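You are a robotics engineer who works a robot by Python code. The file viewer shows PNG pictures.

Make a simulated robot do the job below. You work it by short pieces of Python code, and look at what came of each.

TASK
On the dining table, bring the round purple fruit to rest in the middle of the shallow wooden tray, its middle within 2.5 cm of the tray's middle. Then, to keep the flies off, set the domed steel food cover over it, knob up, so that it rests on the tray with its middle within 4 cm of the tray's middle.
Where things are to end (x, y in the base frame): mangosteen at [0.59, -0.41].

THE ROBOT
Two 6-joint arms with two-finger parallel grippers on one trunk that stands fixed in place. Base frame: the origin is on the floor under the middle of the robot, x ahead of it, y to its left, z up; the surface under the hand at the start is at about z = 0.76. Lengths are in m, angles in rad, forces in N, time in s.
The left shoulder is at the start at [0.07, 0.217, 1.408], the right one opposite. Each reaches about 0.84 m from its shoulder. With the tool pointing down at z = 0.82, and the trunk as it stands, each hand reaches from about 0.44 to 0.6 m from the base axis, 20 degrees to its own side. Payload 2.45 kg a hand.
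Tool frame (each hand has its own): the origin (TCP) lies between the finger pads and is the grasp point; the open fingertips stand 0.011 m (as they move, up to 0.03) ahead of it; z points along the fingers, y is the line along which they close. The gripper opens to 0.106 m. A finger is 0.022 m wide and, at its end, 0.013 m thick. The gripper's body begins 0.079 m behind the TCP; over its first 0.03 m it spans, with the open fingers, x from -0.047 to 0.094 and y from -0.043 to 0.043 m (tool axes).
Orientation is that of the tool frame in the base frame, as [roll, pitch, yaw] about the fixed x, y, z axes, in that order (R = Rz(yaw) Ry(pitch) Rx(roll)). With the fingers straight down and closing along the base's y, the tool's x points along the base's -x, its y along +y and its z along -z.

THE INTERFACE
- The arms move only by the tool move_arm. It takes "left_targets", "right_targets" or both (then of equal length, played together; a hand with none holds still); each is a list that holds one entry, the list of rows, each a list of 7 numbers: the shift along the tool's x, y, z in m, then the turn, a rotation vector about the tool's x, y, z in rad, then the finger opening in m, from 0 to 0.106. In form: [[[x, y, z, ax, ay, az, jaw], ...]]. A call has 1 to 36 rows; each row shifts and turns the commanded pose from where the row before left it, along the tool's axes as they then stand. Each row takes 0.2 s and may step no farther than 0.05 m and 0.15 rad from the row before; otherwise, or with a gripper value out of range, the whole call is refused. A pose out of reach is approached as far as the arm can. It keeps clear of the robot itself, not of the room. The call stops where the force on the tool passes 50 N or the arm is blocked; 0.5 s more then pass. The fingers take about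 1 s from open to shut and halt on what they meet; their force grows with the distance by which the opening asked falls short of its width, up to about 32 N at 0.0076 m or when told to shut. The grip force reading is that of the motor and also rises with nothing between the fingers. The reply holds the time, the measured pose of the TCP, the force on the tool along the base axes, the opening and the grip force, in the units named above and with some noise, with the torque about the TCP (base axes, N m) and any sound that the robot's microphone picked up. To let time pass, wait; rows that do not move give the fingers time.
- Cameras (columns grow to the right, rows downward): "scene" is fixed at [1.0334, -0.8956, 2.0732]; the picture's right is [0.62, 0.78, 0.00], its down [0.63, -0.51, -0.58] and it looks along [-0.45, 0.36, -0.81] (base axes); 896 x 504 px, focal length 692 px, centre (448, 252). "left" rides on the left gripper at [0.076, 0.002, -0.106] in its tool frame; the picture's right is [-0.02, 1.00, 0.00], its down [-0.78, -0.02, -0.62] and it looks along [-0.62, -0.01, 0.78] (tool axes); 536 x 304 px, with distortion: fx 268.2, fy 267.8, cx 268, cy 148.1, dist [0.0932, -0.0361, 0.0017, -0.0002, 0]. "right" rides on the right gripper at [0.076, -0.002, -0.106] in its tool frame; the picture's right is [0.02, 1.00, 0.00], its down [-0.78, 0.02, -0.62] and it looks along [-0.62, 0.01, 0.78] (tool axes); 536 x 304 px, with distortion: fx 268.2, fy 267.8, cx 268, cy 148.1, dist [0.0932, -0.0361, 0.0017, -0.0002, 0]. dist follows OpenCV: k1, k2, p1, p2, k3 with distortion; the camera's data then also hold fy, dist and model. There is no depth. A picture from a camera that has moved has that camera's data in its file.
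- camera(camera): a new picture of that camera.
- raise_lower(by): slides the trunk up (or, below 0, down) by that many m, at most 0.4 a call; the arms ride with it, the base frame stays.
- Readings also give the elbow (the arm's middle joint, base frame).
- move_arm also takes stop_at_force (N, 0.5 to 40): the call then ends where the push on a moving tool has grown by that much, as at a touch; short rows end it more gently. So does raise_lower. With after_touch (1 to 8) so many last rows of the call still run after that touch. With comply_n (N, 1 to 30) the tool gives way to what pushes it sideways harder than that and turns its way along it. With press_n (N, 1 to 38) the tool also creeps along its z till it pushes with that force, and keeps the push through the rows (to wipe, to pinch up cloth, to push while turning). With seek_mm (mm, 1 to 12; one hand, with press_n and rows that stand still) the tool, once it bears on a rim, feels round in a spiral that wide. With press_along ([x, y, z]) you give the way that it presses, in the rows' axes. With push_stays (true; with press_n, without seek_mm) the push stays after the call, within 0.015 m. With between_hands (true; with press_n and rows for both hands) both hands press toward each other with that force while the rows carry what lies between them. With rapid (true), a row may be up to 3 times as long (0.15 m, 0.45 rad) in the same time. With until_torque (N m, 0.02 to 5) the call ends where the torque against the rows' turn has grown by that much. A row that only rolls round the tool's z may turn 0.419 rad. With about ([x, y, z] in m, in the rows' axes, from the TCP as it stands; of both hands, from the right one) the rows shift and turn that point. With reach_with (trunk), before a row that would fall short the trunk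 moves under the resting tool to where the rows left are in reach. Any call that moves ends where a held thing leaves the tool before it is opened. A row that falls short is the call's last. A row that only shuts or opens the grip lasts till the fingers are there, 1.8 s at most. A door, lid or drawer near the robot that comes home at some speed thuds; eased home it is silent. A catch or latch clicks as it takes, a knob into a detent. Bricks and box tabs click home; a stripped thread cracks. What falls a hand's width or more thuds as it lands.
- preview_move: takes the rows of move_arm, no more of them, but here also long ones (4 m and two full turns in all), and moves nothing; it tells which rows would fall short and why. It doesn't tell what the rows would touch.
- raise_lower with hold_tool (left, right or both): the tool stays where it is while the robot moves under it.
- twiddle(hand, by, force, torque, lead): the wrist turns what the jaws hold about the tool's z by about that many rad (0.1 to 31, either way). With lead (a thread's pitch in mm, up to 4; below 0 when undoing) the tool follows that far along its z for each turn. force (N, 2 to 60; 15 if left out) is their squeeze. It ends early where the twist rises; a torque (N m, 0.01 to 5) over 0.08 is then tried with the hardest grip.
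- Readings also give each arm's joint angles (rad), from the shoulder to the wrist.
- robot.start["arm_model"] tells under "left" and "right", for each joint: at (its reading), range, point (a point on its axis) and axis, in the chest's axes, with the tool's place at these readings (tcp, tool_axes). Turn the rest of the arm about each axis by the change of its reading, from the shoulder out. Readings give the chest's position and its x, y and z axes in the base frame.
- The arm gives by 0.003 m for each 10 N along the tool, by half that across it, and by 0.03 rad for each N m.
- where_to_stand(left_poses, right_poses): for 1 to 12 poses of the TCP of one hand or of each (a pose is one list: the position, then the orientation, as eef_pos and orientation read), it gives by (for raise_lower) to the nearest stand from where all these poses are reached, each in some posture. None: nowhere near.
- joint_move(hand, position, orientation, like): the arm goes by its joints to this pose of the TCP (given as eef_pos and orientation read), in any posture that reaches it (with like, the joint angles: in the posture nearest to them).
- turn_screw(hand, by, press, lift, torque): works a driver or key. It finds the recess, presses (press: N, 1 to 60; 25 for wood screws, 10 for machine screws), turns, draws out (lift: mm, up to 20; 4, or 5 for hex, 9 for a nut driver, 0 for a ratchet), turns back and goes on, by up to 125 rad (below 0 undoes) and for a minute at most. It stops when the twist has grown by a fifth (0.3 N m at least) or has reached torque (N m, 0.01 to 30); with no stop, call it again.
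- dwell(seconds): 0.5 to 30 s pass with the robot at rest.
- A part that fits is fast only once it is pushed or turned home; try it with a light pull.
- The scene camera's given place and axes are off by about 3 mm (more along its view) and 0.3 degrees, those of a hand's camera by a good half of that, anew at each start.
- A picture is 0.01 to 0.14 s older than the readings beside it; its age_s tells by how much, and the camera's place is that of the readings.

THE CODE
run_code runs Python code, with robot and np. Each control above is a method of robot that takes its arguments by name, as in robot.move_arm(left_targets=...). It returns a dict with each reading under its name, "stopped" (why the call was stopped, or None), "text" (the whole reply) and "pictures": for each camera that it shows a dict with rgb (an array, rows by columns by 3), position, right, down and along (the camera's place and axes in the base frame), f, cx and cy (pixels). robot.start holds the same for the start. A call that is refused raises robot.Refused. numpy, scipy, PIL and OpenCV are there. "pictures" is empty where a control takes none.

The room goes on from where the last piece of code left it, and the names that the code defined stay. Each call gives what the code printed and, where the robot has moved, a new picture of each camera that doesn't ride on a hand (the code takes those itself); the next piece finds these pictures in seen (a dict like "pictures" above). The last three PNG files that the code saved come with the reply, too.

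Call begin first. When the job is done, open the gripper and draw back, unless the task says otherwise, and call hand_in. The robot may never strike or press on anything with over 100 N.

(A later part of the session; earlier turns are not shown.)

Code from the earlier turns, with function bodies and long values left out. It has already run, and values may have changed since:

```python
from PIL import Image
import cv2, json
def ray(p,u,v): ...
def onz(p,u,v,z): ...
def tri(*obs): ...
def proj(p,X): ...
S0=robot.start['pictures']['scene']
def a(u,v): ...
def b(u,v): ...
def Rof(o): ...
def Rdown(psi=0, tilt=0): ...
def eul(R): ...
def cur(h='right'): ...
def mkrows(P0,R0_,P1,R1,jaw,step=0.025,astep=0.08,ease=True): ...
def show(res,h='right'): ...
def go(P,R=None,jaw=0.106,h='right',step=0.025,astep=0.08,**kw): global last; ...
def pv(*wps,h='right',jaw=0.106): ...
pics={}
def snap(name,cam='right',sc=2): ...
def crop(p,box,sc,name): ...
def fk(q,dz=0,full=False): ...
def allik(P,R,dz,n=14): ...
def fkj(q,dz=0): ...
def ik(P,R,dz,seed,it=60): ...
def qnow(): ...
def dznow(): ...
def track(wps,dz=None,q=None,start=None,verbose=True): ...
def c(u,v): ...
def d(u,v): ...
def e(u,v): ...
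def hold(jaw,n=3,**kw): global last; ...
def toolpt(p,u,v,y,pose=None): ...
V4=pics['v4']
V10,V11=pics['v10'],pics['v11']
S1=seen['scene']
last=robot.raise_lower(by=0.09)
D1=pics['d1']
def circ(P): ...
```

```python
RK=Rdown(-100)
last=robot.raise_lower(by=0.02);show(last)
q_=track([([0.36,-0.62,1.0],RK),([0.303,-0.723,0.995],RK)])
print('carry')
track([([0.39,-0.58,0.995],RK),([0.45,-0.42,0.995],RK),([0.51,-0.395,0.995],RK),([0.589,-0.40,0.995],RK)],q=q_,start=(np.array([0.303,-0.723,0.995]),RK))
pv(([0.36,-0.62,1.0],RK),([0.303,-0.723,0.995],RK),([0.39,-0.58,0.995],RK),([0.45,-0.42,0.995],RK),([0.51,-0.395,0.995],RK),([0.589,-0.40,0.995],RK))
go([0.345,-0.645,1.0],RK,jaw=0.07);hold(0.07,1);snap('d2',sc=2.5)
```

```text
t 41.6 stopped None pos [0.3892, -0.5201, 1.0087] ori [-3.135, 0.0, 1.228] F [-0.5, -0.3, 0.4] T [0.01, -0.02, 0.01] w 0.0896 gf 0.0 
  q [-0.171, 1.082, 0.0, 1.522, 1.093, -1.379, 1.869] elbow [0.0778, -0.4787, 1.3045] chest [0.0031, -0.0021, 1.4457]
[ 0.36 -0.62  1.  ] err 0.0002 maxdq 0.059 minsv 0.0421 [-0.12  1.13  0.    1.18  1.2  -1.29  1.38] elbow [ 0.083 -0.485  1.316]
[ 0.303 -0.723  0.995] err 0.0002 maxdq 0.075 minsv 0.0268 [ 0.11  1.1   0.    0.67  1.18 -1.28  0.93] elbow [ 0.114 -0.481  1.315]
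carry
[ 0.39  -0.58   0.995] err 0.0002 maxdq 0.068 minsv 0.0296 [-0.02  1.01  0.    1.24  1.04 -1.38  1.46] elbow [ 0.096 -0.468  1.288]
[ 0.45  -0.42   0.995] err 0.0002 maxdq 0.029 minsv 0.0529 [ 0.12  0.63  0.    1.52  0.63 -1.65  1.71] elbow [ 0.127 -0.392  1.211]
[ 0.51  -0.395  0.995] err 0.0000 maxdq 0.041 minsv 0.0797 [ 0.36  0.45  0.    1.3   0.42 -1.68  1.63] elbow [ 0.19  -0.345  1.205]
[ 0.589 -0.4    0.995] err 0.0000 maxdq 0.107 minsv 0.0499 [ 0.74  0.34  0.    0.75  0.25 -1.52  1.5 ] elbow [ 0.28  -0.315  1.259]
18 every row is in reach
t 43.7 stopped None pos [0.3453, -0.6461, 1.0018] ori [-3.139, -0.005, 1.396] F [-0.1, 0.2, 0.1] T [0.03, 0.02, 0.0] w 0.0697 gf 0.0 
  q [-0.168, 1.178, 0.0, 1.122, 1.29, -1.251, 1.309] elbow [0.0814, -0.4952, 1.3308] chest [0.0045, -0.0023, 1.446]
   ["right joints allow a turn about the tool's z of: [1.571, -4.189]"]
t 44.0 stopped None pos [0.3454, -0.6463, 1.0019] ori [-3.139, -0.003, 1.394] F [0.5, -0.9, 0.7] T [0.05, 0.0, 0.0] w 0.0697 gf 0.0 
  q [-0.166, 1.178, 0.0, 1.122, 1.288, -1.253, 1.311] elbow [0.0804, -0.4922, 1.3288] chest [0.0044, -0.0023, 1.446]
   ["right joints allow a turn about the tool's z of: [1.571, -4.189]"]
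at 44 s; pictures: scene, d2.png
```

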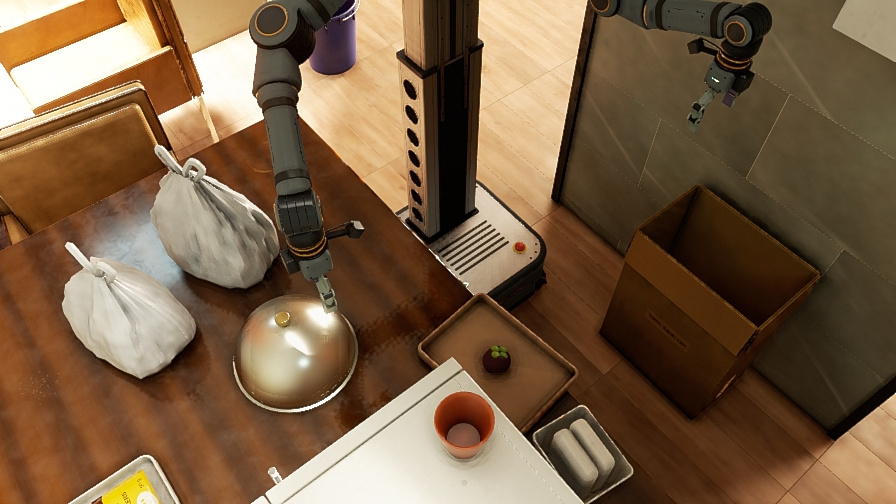

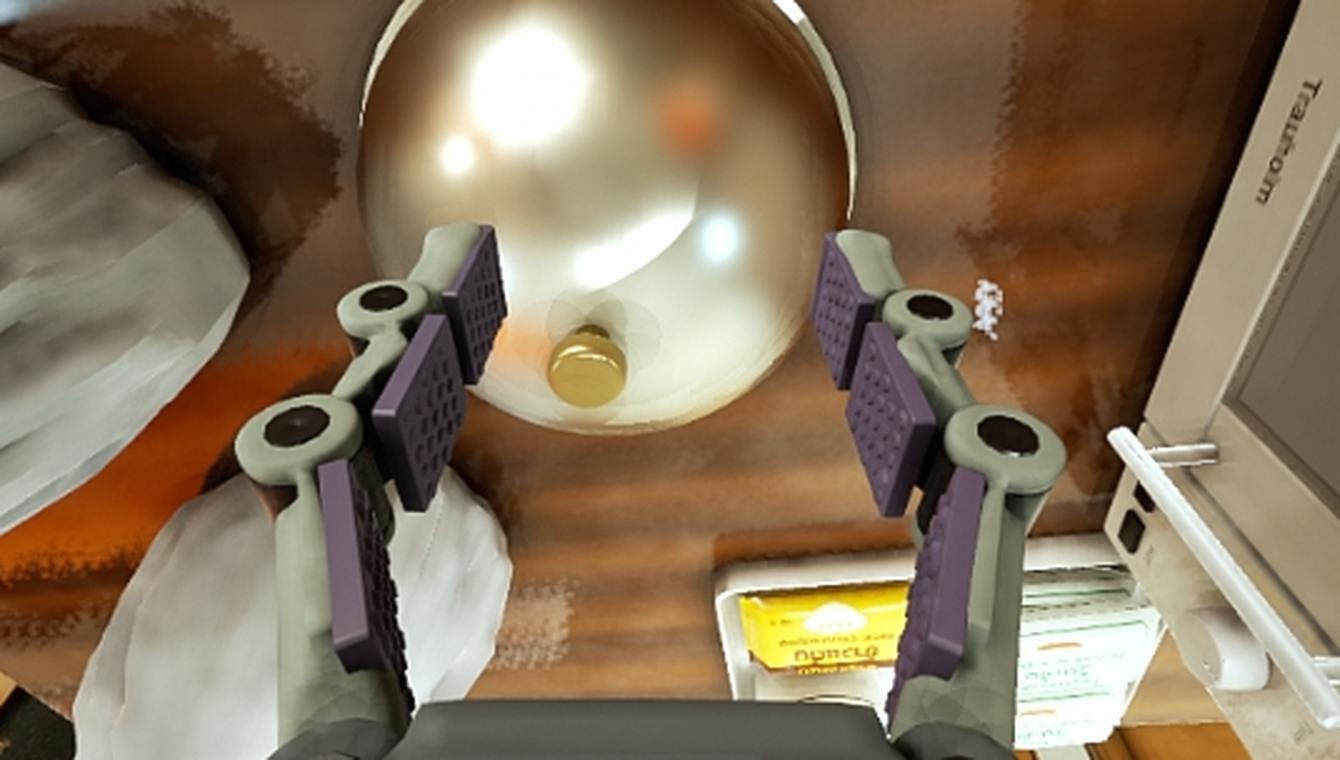

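```python
D2=pics['d2']
print('knob top',tri((D1,632.5/2.5,611/2.5),(S0,200+495/6,260+346/6),(D2,586/2.5,380/2.5)),tri((D1,632.5/2.5,611/2.5),(D2,586/2.5,380/2.5)))
go([0.304,-0.723,0.995],RK,jaw=0.06,step=0.015)
last=robot.raise_lower(by=-0.04);show(last)
snap('d3',sc=2.5)
```

```text
knob top (array([ 0.3039, -0.7236,  0.9122]), [0.0018, 0.0026, 0.0015]) (array([ 0.302 , -0.7259,  0.911 ]), [0.0009, 0.0009])
t 46.0 stopped None pos [0.3026, -0.7223, 0.9945] ori [3.141, -0.001, 1.395] F [0.2, 0.3, 0.5] T [0.03, -0.01, 0.02] w 0.0594 gf 0.1 
  q [0.033, 1.124, 0.0, 0.728, 1.237, -1.264, 0.962] elbow [0.1025, -0.4849, 1.3208] chest [0.0044, -0.0026, 1.446]
   ["right joints allow a turn about the tool's z of: [1.92, -3.84]"]
t 47.0 stopped None pos [0.3033, -0.7231, 0.9562] ori [-3.141, 0.002, 1.395] F [0.4, -0.2, -0.4] T [0.06, -0.01, 0.02] w 0.0594 gf 0.0 
  q [0.033, 1.126, 0.0, 0.73, 1.237, -1.264, 0.963] elbow [0.1015, -0.4883, 1.2776] chest [0.0043, -0.0028, 1.4074]
at 47 s; pictures: scene, d3.png
```

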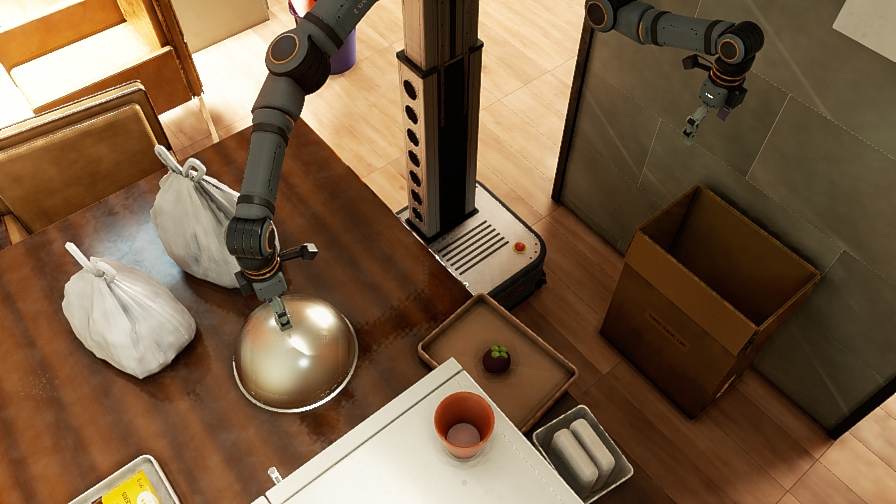

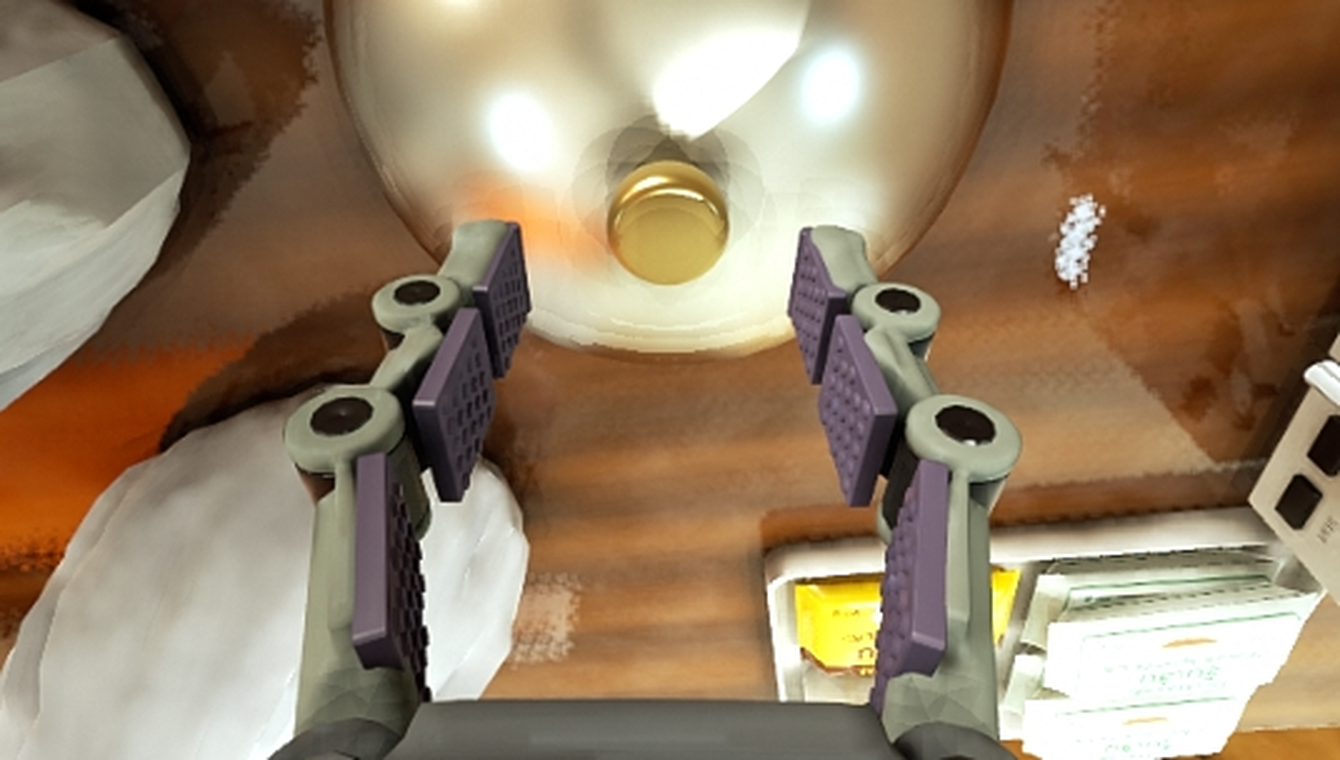

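```python
D3=pics['d3']
K,res=tri((D1,632.5/2.5,611/2.5),(D2,586/2.5,380/2.5),(D3,667/2.5,238/2.5));print(K,res)
print(tri((D1,632.5/2.5,611/2.5),(D2,586/2.5,380/2.5),(D3,667/2.5,238/2.5),(S0,200+495/6,260+346/6)))
P,R=cur();print('in tool',R.T@(K-P))
print([onz(D3,u/2.5,v/2.5,0.908) for u,v in [(607,226),(728,226),(667,286)]])
# stem foot height
o,dd=ray(D1,228+510/20,208+365/20);t=((K[:2]-o[:2])@dd[:2])/(dd[:2]@dd[:2]);print('stem foot',o+t*dd)
o,dd=ray(D1,228+500/20,208+600/20);t=((K[:2]-o[:2])@dd[:2])/(dd[:2]@dd[:2]);print('head bottom',o+t*dd)
```

```text
[ 0.3023 -0.725   0.9117] [0.0008, 0.001, 0.0003]
(array([ 0.3033, -0.7241,  0.9119]), [0.0015, 0.0013, 0.0012, 0.003])
in tool [-0.002  -0.0007  0.0445]
[array([ 0.2876, -0.7211,  0.908 ]), array([ 0.3174, -0.7257,  0.908 ]), array([ 0.2997, -0.7405,  0.908 ])]
stem foot [ 0.3009 -0.7245  0.886 ]
head bottom [ 0.3011 -0.7245  0.9029]
at 47 s; pictures: none, as the robot has not moved
```

```python
go([0.3030,-0.7245,0.956],RK,jaw=0.055)
last=robot.raise_lower(by=-(cur()[0][2]-0.919),stop_at_force=5);show(last)
hold(0.038,3)
snap('d4',sc=2.5)
```

```text
t 47.9 stopped None pos [0.304, -0.7235, 0.9547] ori [-3.139, 0.0, 1.395] F [-0.1, 0.1, -0.7] T [0.0, 0.01, -0.04] w 0.0542 gf 0.1 
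  q [0.051, 1.117, 0.0, 0.714, 1.222, -1.267, 0.955] elbow [0.1021, -0.4862, 1.2777] chest [0.0038, -0.0025, 1.4075]
   ["right joints allow a turn about the tool's z of: [1.92, -3.84]"]
t 50.6 stopped None pos [0.3025, -0.7235, 0.9196] ori [-3.139, 0.0, 1.395] F [-0.3, -1.2, 0.2] T [0.01, -0.01, 0.0] w 0.0542 gf 0.0 
  q [0.066, 1.11, 0.0, 0.698, 1.211, -1.267, 0.944] elbow [0.1083, -0.4827, 1.2435] chest [0.0031, -0.0015, 1.3746]
t 52.5 stopped None pos [0.3026, -0.7239, 0.9193] ori [3.136, 0.004, 1.395] F [-0.6, 0.2, 0.3] T [-0.03, 0.0, 0.02] w 0.0376 gf 0.1 
  q [0.037, 1.119, 0.0, 0.719, 1.232, -1.253, 0.956] elbow [0.103, -0.484, 1.2451] chest [0.003, -0.0015, 1.3746]
   ["right joints allow a turn about the tool's z of: [1.92, -3.84]"]
at 52 s; pictures: scene, d4.png
```

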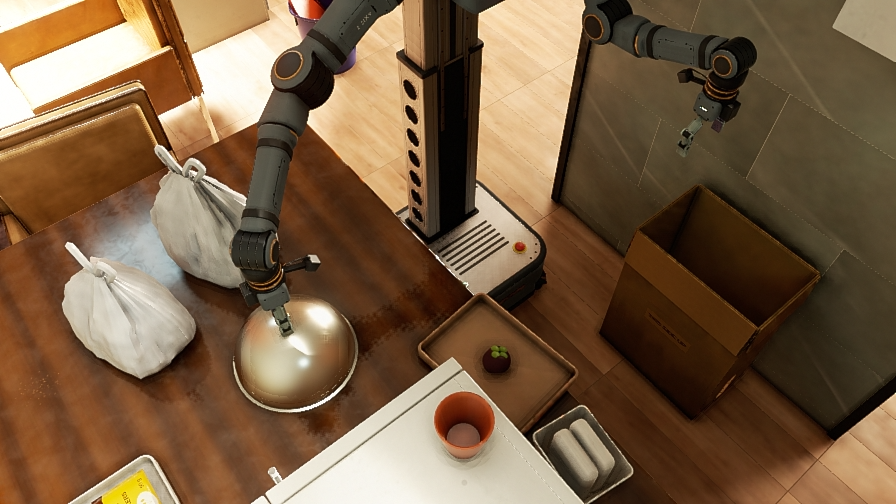

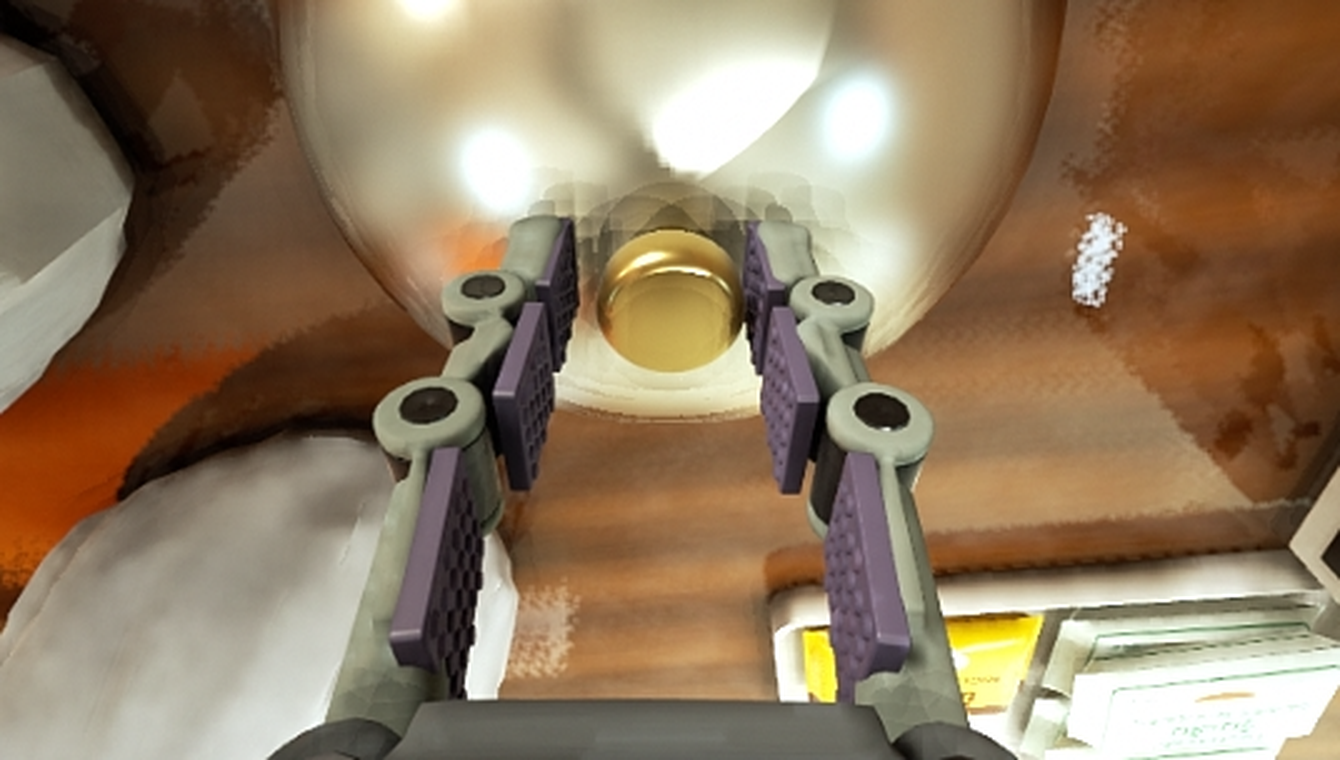

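```python
last=robot.move_arm(right_targets=[[[0,0.0018,0,0,0,0,0.038],[0,0,0,0,0,0,0.038],[0,0,0,0,0,0,0.038]]]);show(last)
last=robot.move_arm(right_targets=[[[0,0,0,0,0,0,w] for w in (0.032,0.028,0.02,0.0,0.0)]]);show(last)
snap('d5',sc=2)
last=robot.raise_lower(by=0.025);show(last)
last=robot.dwell(seconds=0.8);show(last)
snap('d6',sc=2)
```

```text
t 53.1 stopped None pos [0.3045, -0.7226, 0.9192] ori [3.138, 0.004, 1.395] F [0.3, 0.4, 0.1] T [0.03, 0.01, 0.02] w 0.0376 gf 0.2 
  q [0.052, 1.114, 0.0, 0.712, 1.22, -1.258, 0.955] elbow [0.1026, -0.4861, 1.2452] chest [0.0031, -0.0015, 1.3746]
   ["right joints allow a turn about the tool's z of: [1.92, -3.84]"]
t 54.8 stopped None pos [0.3053, -0.7227, 0.918] ori [3.139, 0.002, 1.395] F [-0.3, 0.3, 0.0] T [-0.05, -0.22, 0.01] w 0.0286 gf 29.3 
  q [0.07, 1.108, 0.0, 0.702, 1.208, -1.265, 0.949] elbow [0.11, -0.4839, 1.2433] chest [0.003, -0.0016, 1.3746]
   ["right joints allow a turn about the tool's z of: [1.92, -3.84]"]
t 56.6 stopped None pos [0.3055, -0.721, 0.9447] ori [3.14, 0.002, 1.397] F [-0.1, -0.2, -0.1] T [0.0, 0.01, 0.01] w 0.0 gf 17.9 
  q [0.038, 1.127, 0.0, 0.73, 1.236, -1.269, 0.965] elbow [0.1029, -0.4862, 1.2666] chest [0.0034, -0.0021, 1.3948]
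t 57.4 stopped None pos [0.3056, -0.7209, 0.9448] ori [3.14, 0.002, 1.395] F [-0.1, 0.8, 0.7] T [0.04, -0.02, -0.02] w 0.0 gf 27.2 
  q [0.038, 1.129, 0.0, 0.731, 1.236, -1.269, 0.965] elbow [0.1029, -0.4862, 1.2666] chest [0.0034, -0.0021, 1.3949]
at 57 s; pictures: scene, d5.png, d6.png
```

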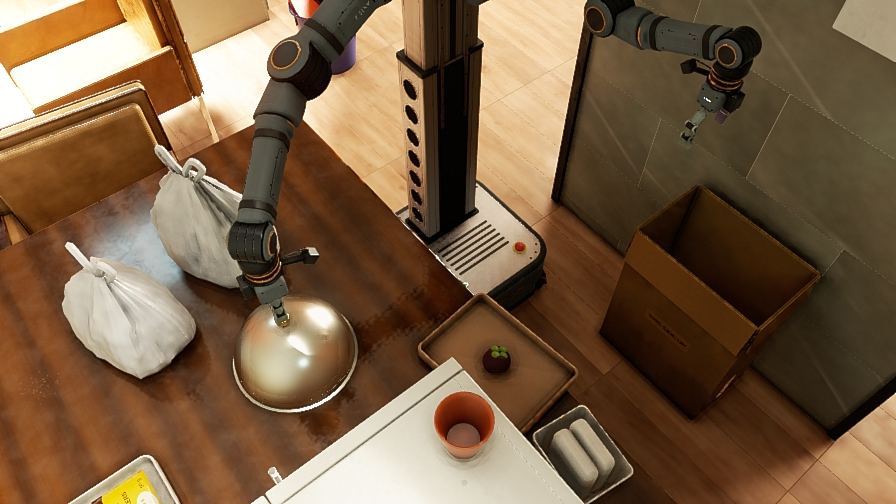

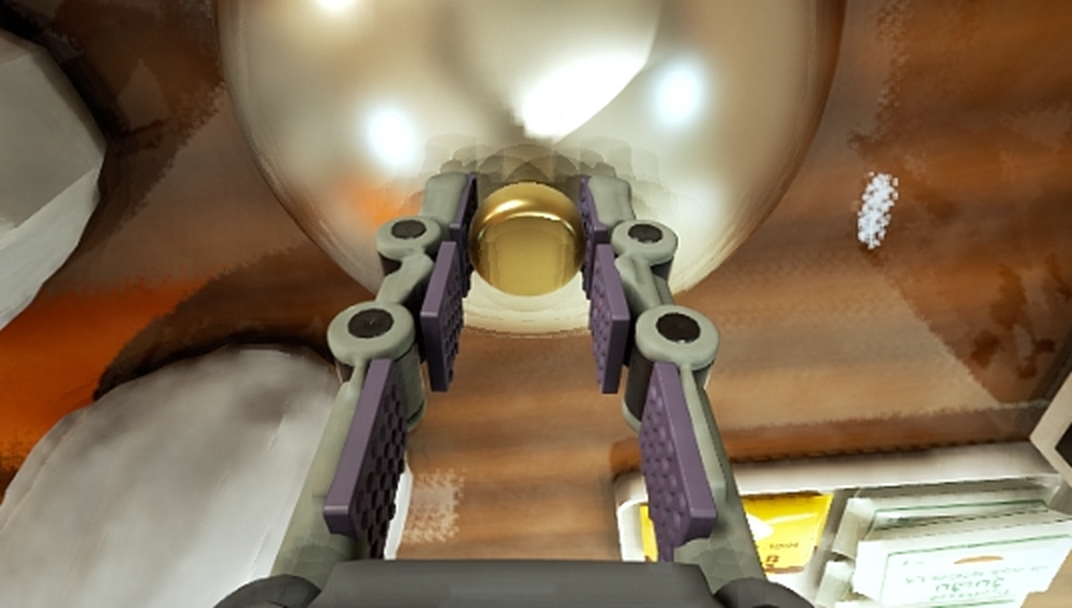

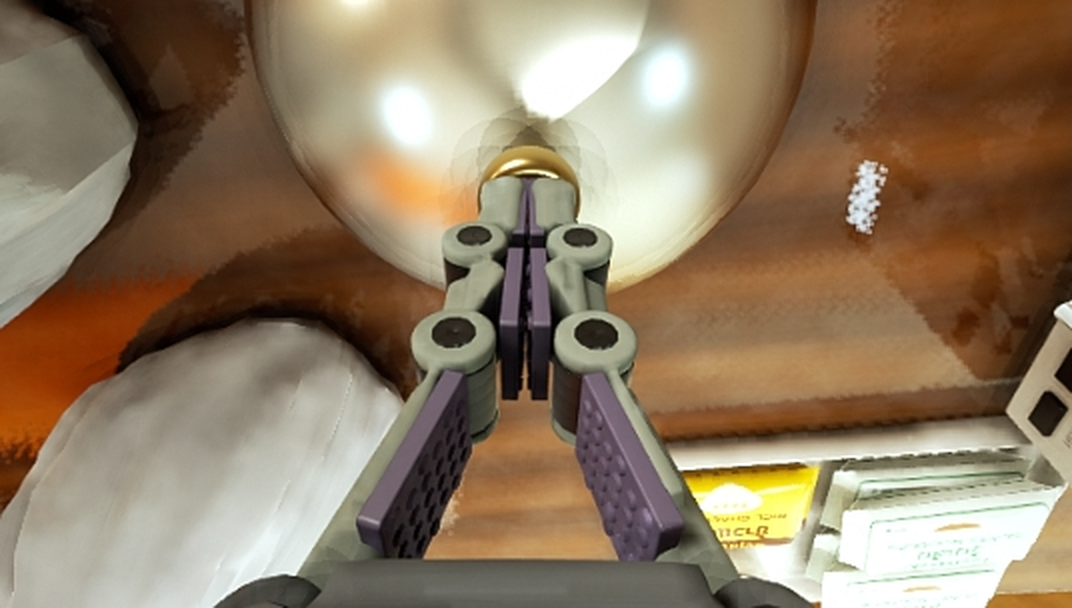

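```python
print(last['text'])
hold(0.05,4)
snap('d7',sc=2.5)
S2=robot.camera(camera='scene')['pictures']['scene']
A_=Image.fromarray(S0['rgb']).crop((220,280,380,425)).resize((640,580),Image.LANCZOS);B_=Image.fromarray(S2['rgb']).crop((220,280,380,425)).resize((640,580),Image.LANCZOS)
Image.fromarray(np.hstack([np.array(A_),np.array(B_)])).save('cmp.png')
crop(pics['d5'],(180,60,350,220),7,'g.png')
```

```text
clock: 57.4
left_eef_pos: [0.5323, 0.2153, 1.0088]
left_orientation: [3.139, -0.001, -3.141]
left_contact_force: [-0.2, -0.1, 0.7]
left_mean force: [0.19, -0.21, -0.15]
left_ft_torque: [-0.04, -0.03, 0.0]
left_width: 0.106
left_finger_force: 0.0
left_joint angles: [0.422, 0.002, 0.0, 1.529, 0.002, -1.951, 0.0]
left_elbow: [0.2181, 0.2166, 1.1351]
right_eef_pos: [0.3056, -0.7209, 0.9448]
right_orientation: [3.14, 0.002, 1.395]
right_contact_force: [-0.1, 0.8, 0.7]
right_mean force: [0.25, 0.32, 0.14]
right_ft_torque: [0.04, -0.02, -0.02]
right_width: 0.0
right_finger_force: 27.2
right_joint angles: [0.038, 1.129, 0.0, 0.731, 1.236, -1.269, 0.965]
right_elbow: [0.1029, -0.4862, 1.2666]
trunk travel left (down, up): [-0.869, 0.071]
chest position: [0.0034, -0.0021, 1.3949]
chest axes: [[1.0, 0.0, -0.0024], [0.0, 1.0, 0.0018], [0.0024, -0.0018, 1.0]]
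t 59.0 stopped None pos [0.3059, -0.7211, 0.9445] ori [3.14, 0.002, 1.397] F [-0.7, -0.1, -0.1] T [-0.01, -0.03, 0.02] w 0.0497 gf 0.1 
  q [0.044, 1.126, 0.0, 0.726, 1.232, -1.271, 0.963] elbow [0.1023, -0.4835, 1.2667] chest [0.0033, -0.0021, 1.3949]
   ["right joints allow a turn about the tool's z of: [1.92, -3.84]"]
at 59 s; pictures: scene, d7.png, cmp.png, g.png
```

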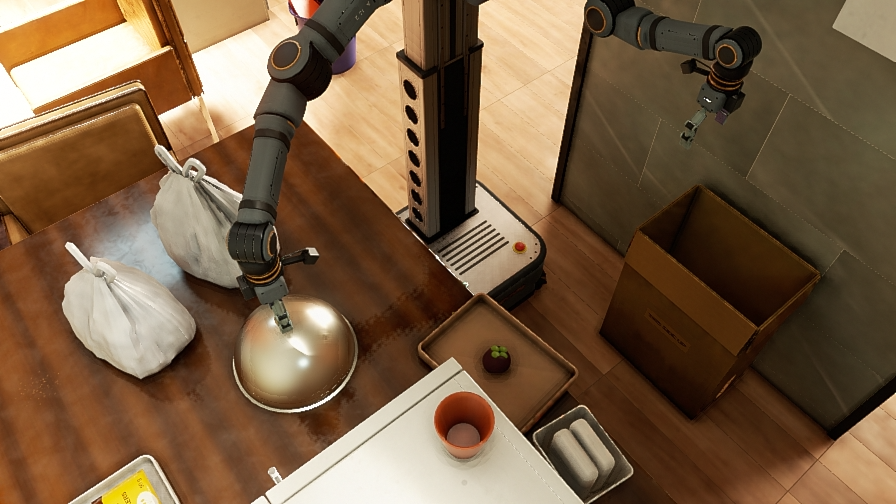

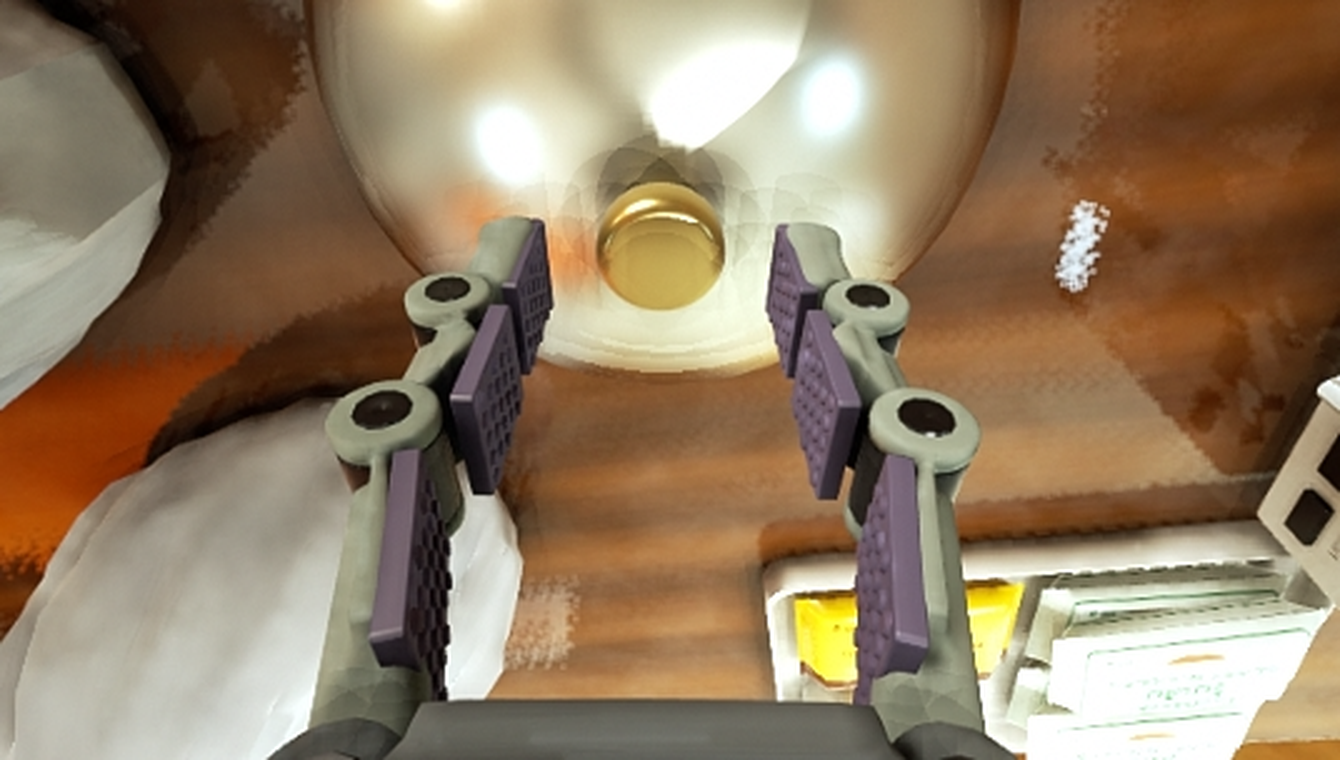

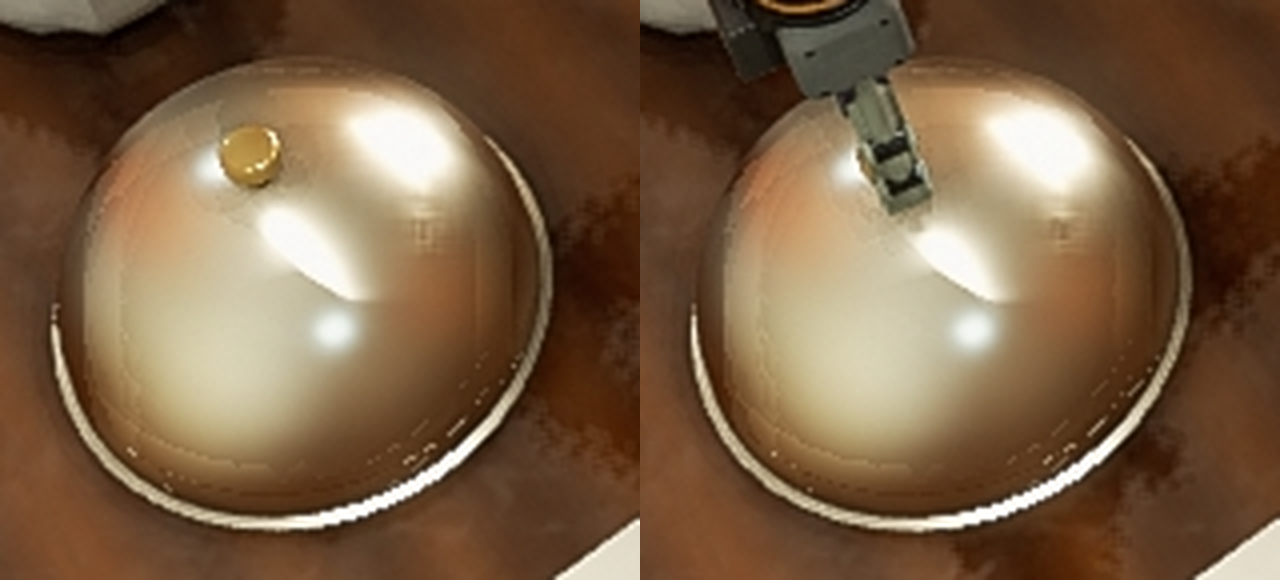

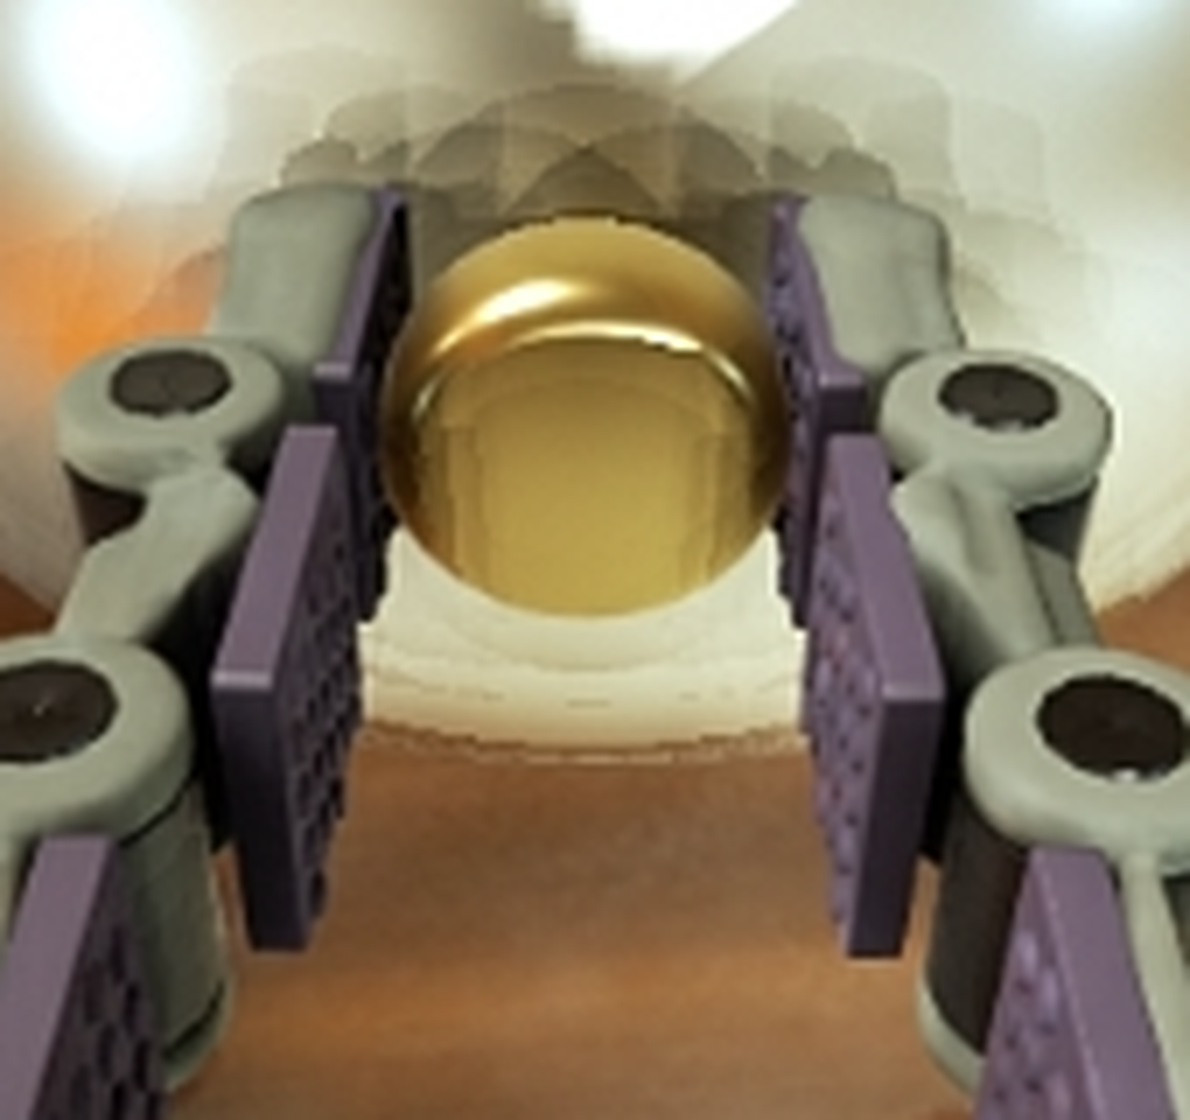

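```python
go([0.3052,-0.7232,0.9445],RK,jaw=0.045)
last=robot.raise_lower(by=-(cur()[0][2]-0.917),stop_at_force=4);show(last)
snap('d8',sc=2)
last=robot.move_arm(right_targets=[[[0,0,0,0,0,0,w] for w in (0.035,0.028,0.02,0.0,0.0)]]);show(last)
last=robot.dwell(seconds=1.0);show(last);print(last['right_mean force'])
for i in range(5):
    last=robot.move_arm(right_targets=[[[0,0,-0.0012,0,0,0,0],[0,0,0,0,0,0,0],[0,0,0,0,0,0,0],[0,0,0,0,0,0,0]]])
    print(last['stopped'],last['right_eef_pos'],last['right_contact_force'],last.get('right_mean force'),last['right_ft_torque'],last['right_width'],last['right_finger_force'])
snap('d9',sc=2)
```

```text
t 59.9 stopped None pos [0.3033, -0.7247, 0.9447] ori [3.14, 0.001, 1.395] F [0.4, -0.9, -0.6] T [0.03, 0.01, 0.02] w 0.0446 gf 0.0 
  q [0.061, 1.122, 0.0, 0.709, 1.222, -1.274, 0.949] elbow [0.1067, -0.484, 1.2687] chest [0.0034, -0.002, 1.3949]
   ["right joints allow a turn about the tool's z of: [2.094, -3.84]"]
t 62.6 stopped None pos [0.3037, -0.7248, 0.917] ori [-3.14, 0.0, 1.394] F [-0.5, -0.1, 0.2] T [0.0, 0.0, 0.05] w 0.0446 gf 0.1 
  q [0.084, 1.108, 0.0, 0.686, 1.199, -1.272, 0.937] elbow [0.1094, -0.484, 1.24] chest [0.0025, -0.0014, 1.3694]
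t 64.4 stopped None pos [0.3038, -0.7251, 0.9173] ori [-3.138, -0.001, 1.394] F [0.9, -0.5, 0.6] T [-0.04, 0.15, 0.13] w 0.029 gf 29.6 
  q [0.096, 1.105, 0.0, 0.675, 1.192, -1.279, 0.93] elbow [0.112, -0.4845, 1.2409] chest [0.0024, -0.0015, 1.3694]
   ["right joints allow a turn about the tool's z of: [2.094, -3.84]"]
t 65.4 stopped None pos [0.3037, -0.7251, 0.9173] ori [-3.138, -0.001, 1.394] F [0.4, -0.9, 0.7] T [0.0, 0.03, 0.02] w 0.029 gf 29.7 
  q [0.096, 1.105, 0.0, 0.675, 1.19, -1.279, 0.93] elbow [0.112, -0.4845, 1.2409] chest [0.0024, -0.0015, 1.3694]
[-0.18, 0.19, 0.13]
None [0.3036, -0.7259, 0.9162] [-0.4, -0.3, -1.2] [0.49, -0.26, -1.67] [-0.1, -0.02, -0.01] 0.029 29.3
None [0.3035, -0.7257, 0.9177] [-0.2, 0.2, -2.9] [-0.12, -0.16, -2.9] [0.01, 0.0, 0.0] 0.029 29.7
None [0.3029, -0.7263, 0.9184] [0.3, -0.7, -3.3] [0.07, -0.19, -3.4] [0.01, -0.04, 0.0] 0.029 29.0
None [0.3041, -0.7265, 0.9199] [-0.1, -0.3, -3.1] [-0.02, -0.17, -3.02] [-0.02, -0.01, 0.01] 0.029 29.8
None [0.3025, -0.7255, 0.9198] [0.0, -0.2, -2.7] [0.47, 0.14, -3.12] [0.04, -0.01, -0.03] 0.029 29.4
at 70 s; pictures: scene, d8.png, d9.png
```

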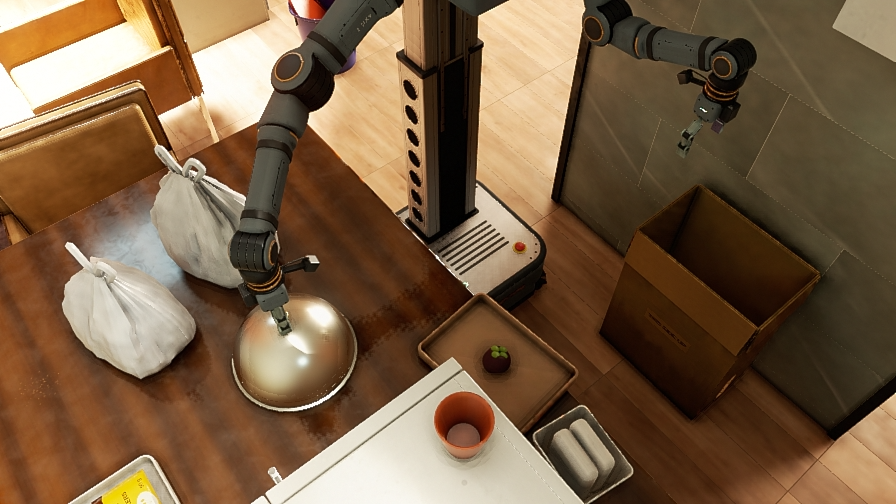

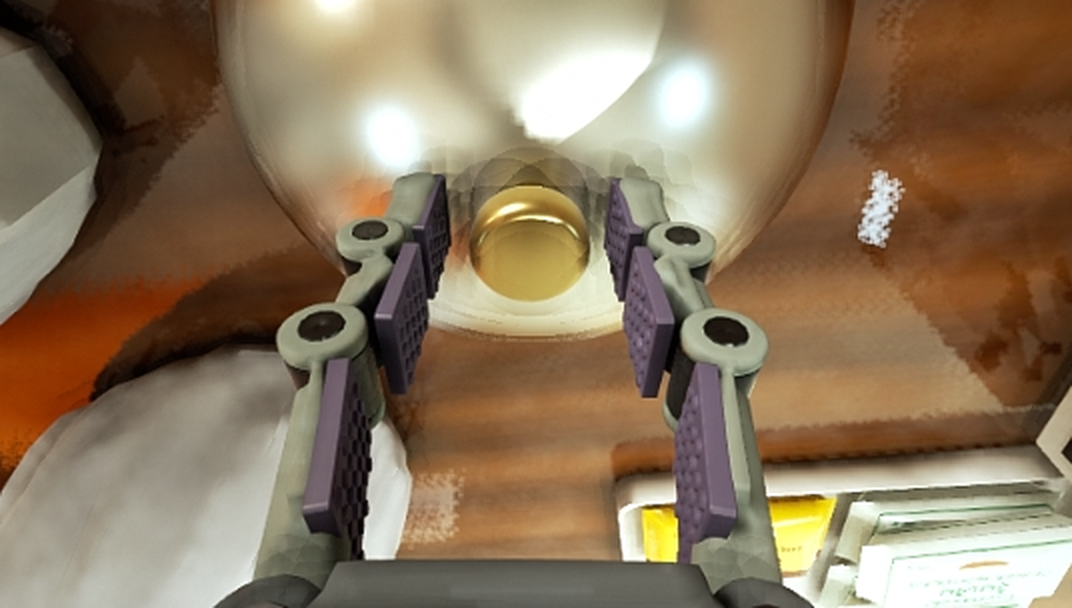

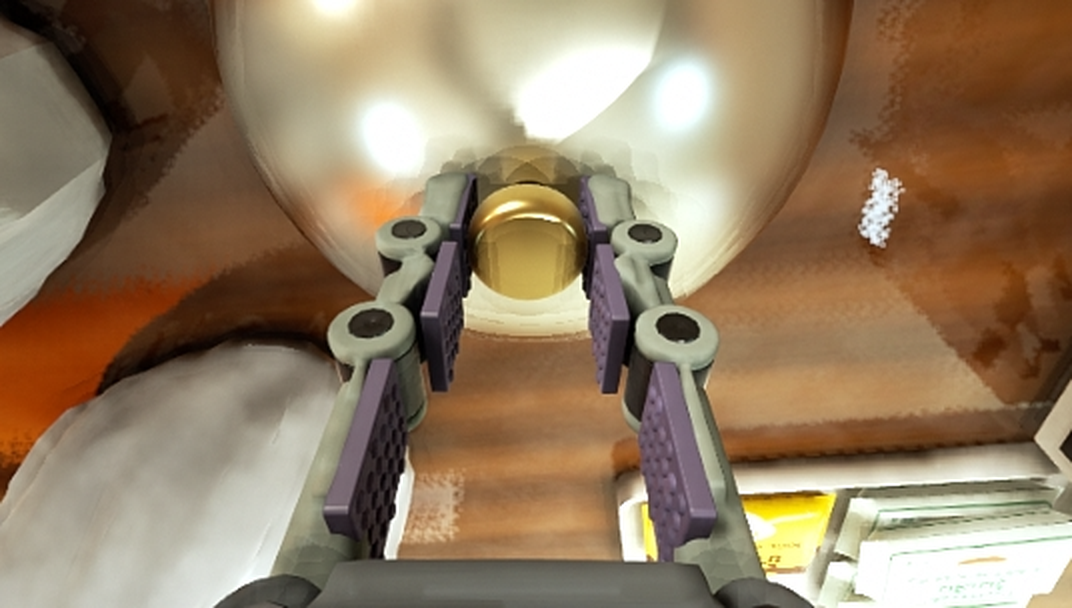

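```python
def knobpx(p):
    im_=p['rgb'].astype(float);hsv=cv2.cvtColor(p['rgb'],cv2.COLOR_RGB2HSV)
    col=hsv[60:200,259:269,1].mean(1)  # saturation down the middle of the knob
    seg=col[60:110];g=np.diff(seg);i=np.argmin(g);w_=np.clip(-g[max(i-2,0):i+3],0,None)
    return round(120+0.5+float((np.arange(max(i-2,0),i+3)[:len(w_)]*w_).sum()/w_.sum()),2)
print([(k,knobpx(pics[k])) for k in ('d4','d5','d7','d8','d9')])
def st(tag=''):
    p=robot.camera(camera='right')['pictures']['right'];pics['now']=p
    print(tag,last['stopped'],last['right_eef_pos'],'F',last.get('right_mean force',last['right_contact_force']),'T',last['right_ft_torque'],'w',last['right_width'],'gf',last['right_finger_force'],'knob px',knobpx(p))
for i in range(2):
    last=robot.dwell(seconds=3);st('dwell')
for i in range(2):
    last=robot.move_arm(right_targets=[[[0,0,-0.001,0,0,0,0]]*3+[[0,0,0,0,0,0,0]]*4]);st('up')
last=robot.dwell(seconds=3);st('dwell')
snap('d10',sc=2)
```

```text
[('d4', 167.5), ('d5', 147.57), ('d7', 123.58), ('d8', 149.88), ('d9', 149.34)]
dwell None [0.3026, -0.7254, 0.9197] F [0.03, -0.15, -3.06] T [-0.03, 0.02, -0.03] w 0.029 gf 29.4 knob px 149.34
dwell None [0.3026, -0.7254, 0.9197] F [-0.01, -0.07, -3.22] T [0.0, 0.04, -0.03] w 0.029 gf 29.3 knob px 149.34
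up None [0.3037, -0.7255, 0.9241] F [0.0, -0.04, -3.11] T [-0.03, -0.01, 0.02] w 0.029 gf 30.0 knob px 149.33
up None [0.303, -0.7243, 0.9292] F [0.04, 0.02, -3.22] T [-0.02, 0.0, -0.03] w 0.029 gf 29.4 knob px 149.36
dwell None [0.303, -0.7243, 0.9292] F [-0.06, 0.07, -3.25] T [0.02, -0.01, 0.0] w 0.029 gf 29.3 knob px 149.35
at 82 s; pictures: scene, d10.png
```

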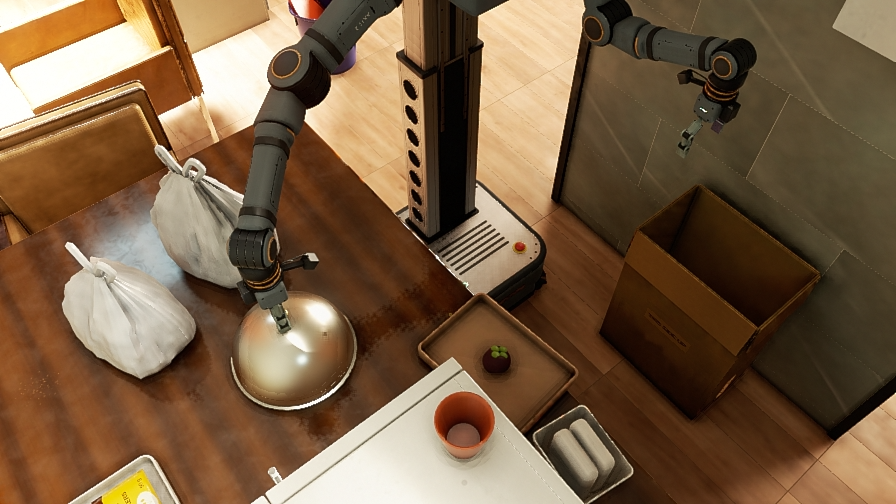

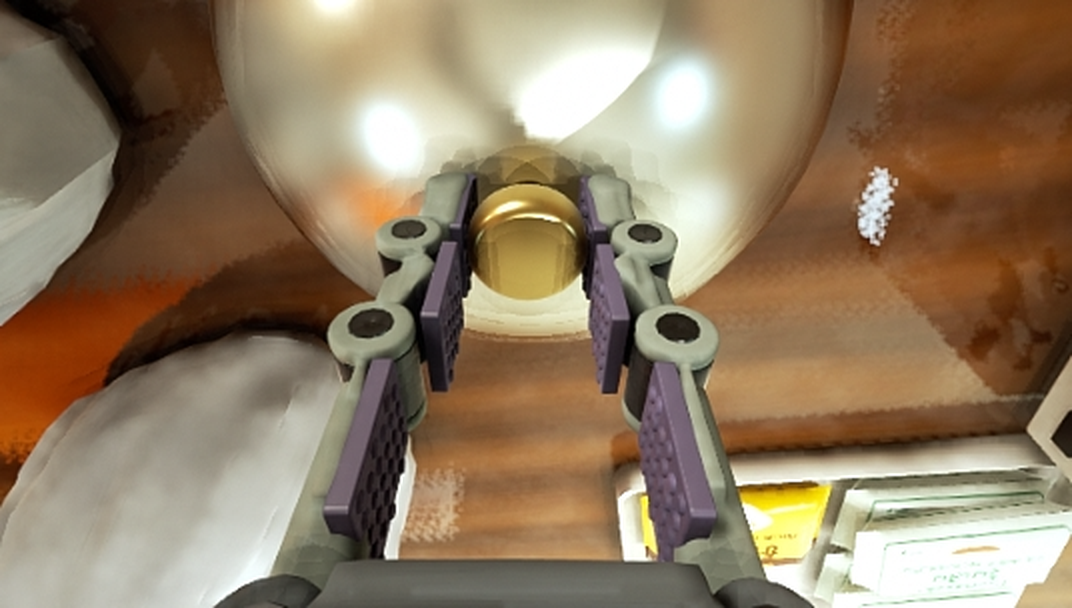

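```python
last=robot.move_arm(right_targets=[[[0,0,0.002,0,0,0,0]]*3+[[0,0,0,0,0,0,0]]*3]);st('down')
last=robot.move_arm(right_targets=[[[0,0,-0.008,0,0,0,0],[0,0,0,0,0,0,0],[0,0,0.008,0,0,0,0],[0,0,0,0,0,0,0],[0,0,0,0,0,0,0]]]);st('bounce')
if last['right_width']>0.027:
    last=robot.raise_lower(by=0.01,stop_at_force=10);st('trunk')
    last=robot.dwell(seconds=1);st('dwell')
```

```text
down None [0.3047, -0.7255, 0.9235] F [-0.22, -0.1, -3.33] T [0.02, 0.0, 0.01] w 0.029 gf 29.5 knob px 149.34
bounce None [0.3036, -0.7258, 0.9224] F [-0.15, -0.01, -3.17] T [0.0, 0.0, -0.03] w 0.029 gf 29.5 knob px 149.35
trunk None [0.3025, -0.7254, 0.931] F [-0.5, 0.1, -3.5] T [0.01, -0.04, -0.01] w 0.029 gf 29.3 knob px 149.35
dwell None [0.3026, -0.7254, 0.9309] F [-0.48, 0.1, -2.91] T [0.02, -0.01, 0.01] w 0.029 gf 29.2 knob px 149.36
at 87 s; pictures: scene
```

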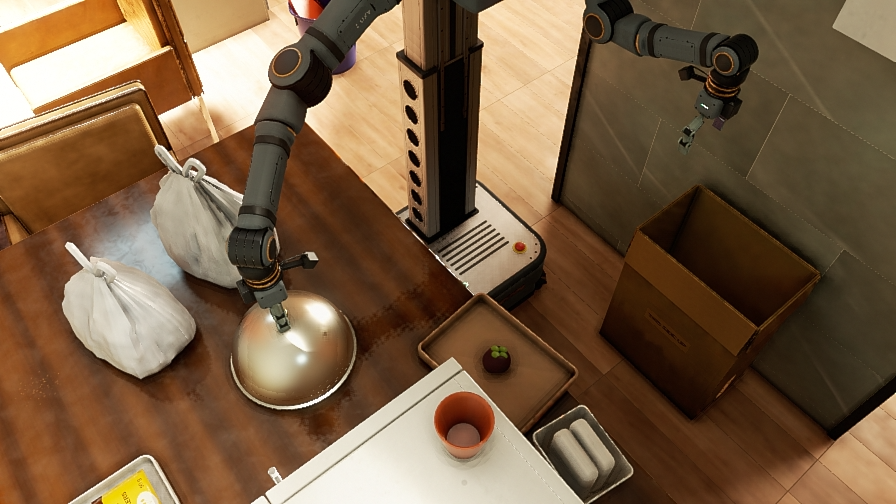

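```python
last=robot.raise_lower(by=0.025,stop_at_force=10);st('trunk')
ok=lambda: last['right_width']>0.027 and not last['stopped'] and abs(knobpx(pics['now'])-149.35)<1.5
if ok():
    go([0.36,-0.60,0.955],RK,jaw=0.0,step=0.01);st('carry1')
if ok():
    last=robot.raise_lower(by=0.05,stop_at_force=10);st('trunk')
snap('d11',sc=2)
```

```text
trunk None [0.3036, -0.7266, 0.9559] F [-0.3, 0.1, -3.1] T [0.01, 0.0, 0.04] w 0.029 gf 29.5 knob px 149.39
t 92.5 stopped None pos [0.3582, -0.6, 0.9551] ori [3.136, -0.001, 1.395] F [-0.9, -0.2, -2.7] T [0.0, 0.01, 0.02] w 0.029 gf 29.5 
  q [-0.267, 1.21, 0.0, 1.318, 1.288, -1.215, 1.494] elbow [0.0711, -0.494, 1.2925] chest [0.004, -0.0033, 1.4019]
   ["right joints allow a turn about the tool's z of: [1.396, -4.363]"]
carry1 None [0.3582, -0.6, 0.9551] F [-0.9, -0.2, -2.7] T [0.0, 0.01, 0.02] w 0.029 gf 29.5 knob px 149.4
trunk None [0.3601, -0.5979, 1.0057] F [-0.8, 0.3, -3.1] T [0.0, -0.01, -0.02] w 0.029 gf 29.3 knob px 149.42
at 96 s; pictures: scene, d11.png
```

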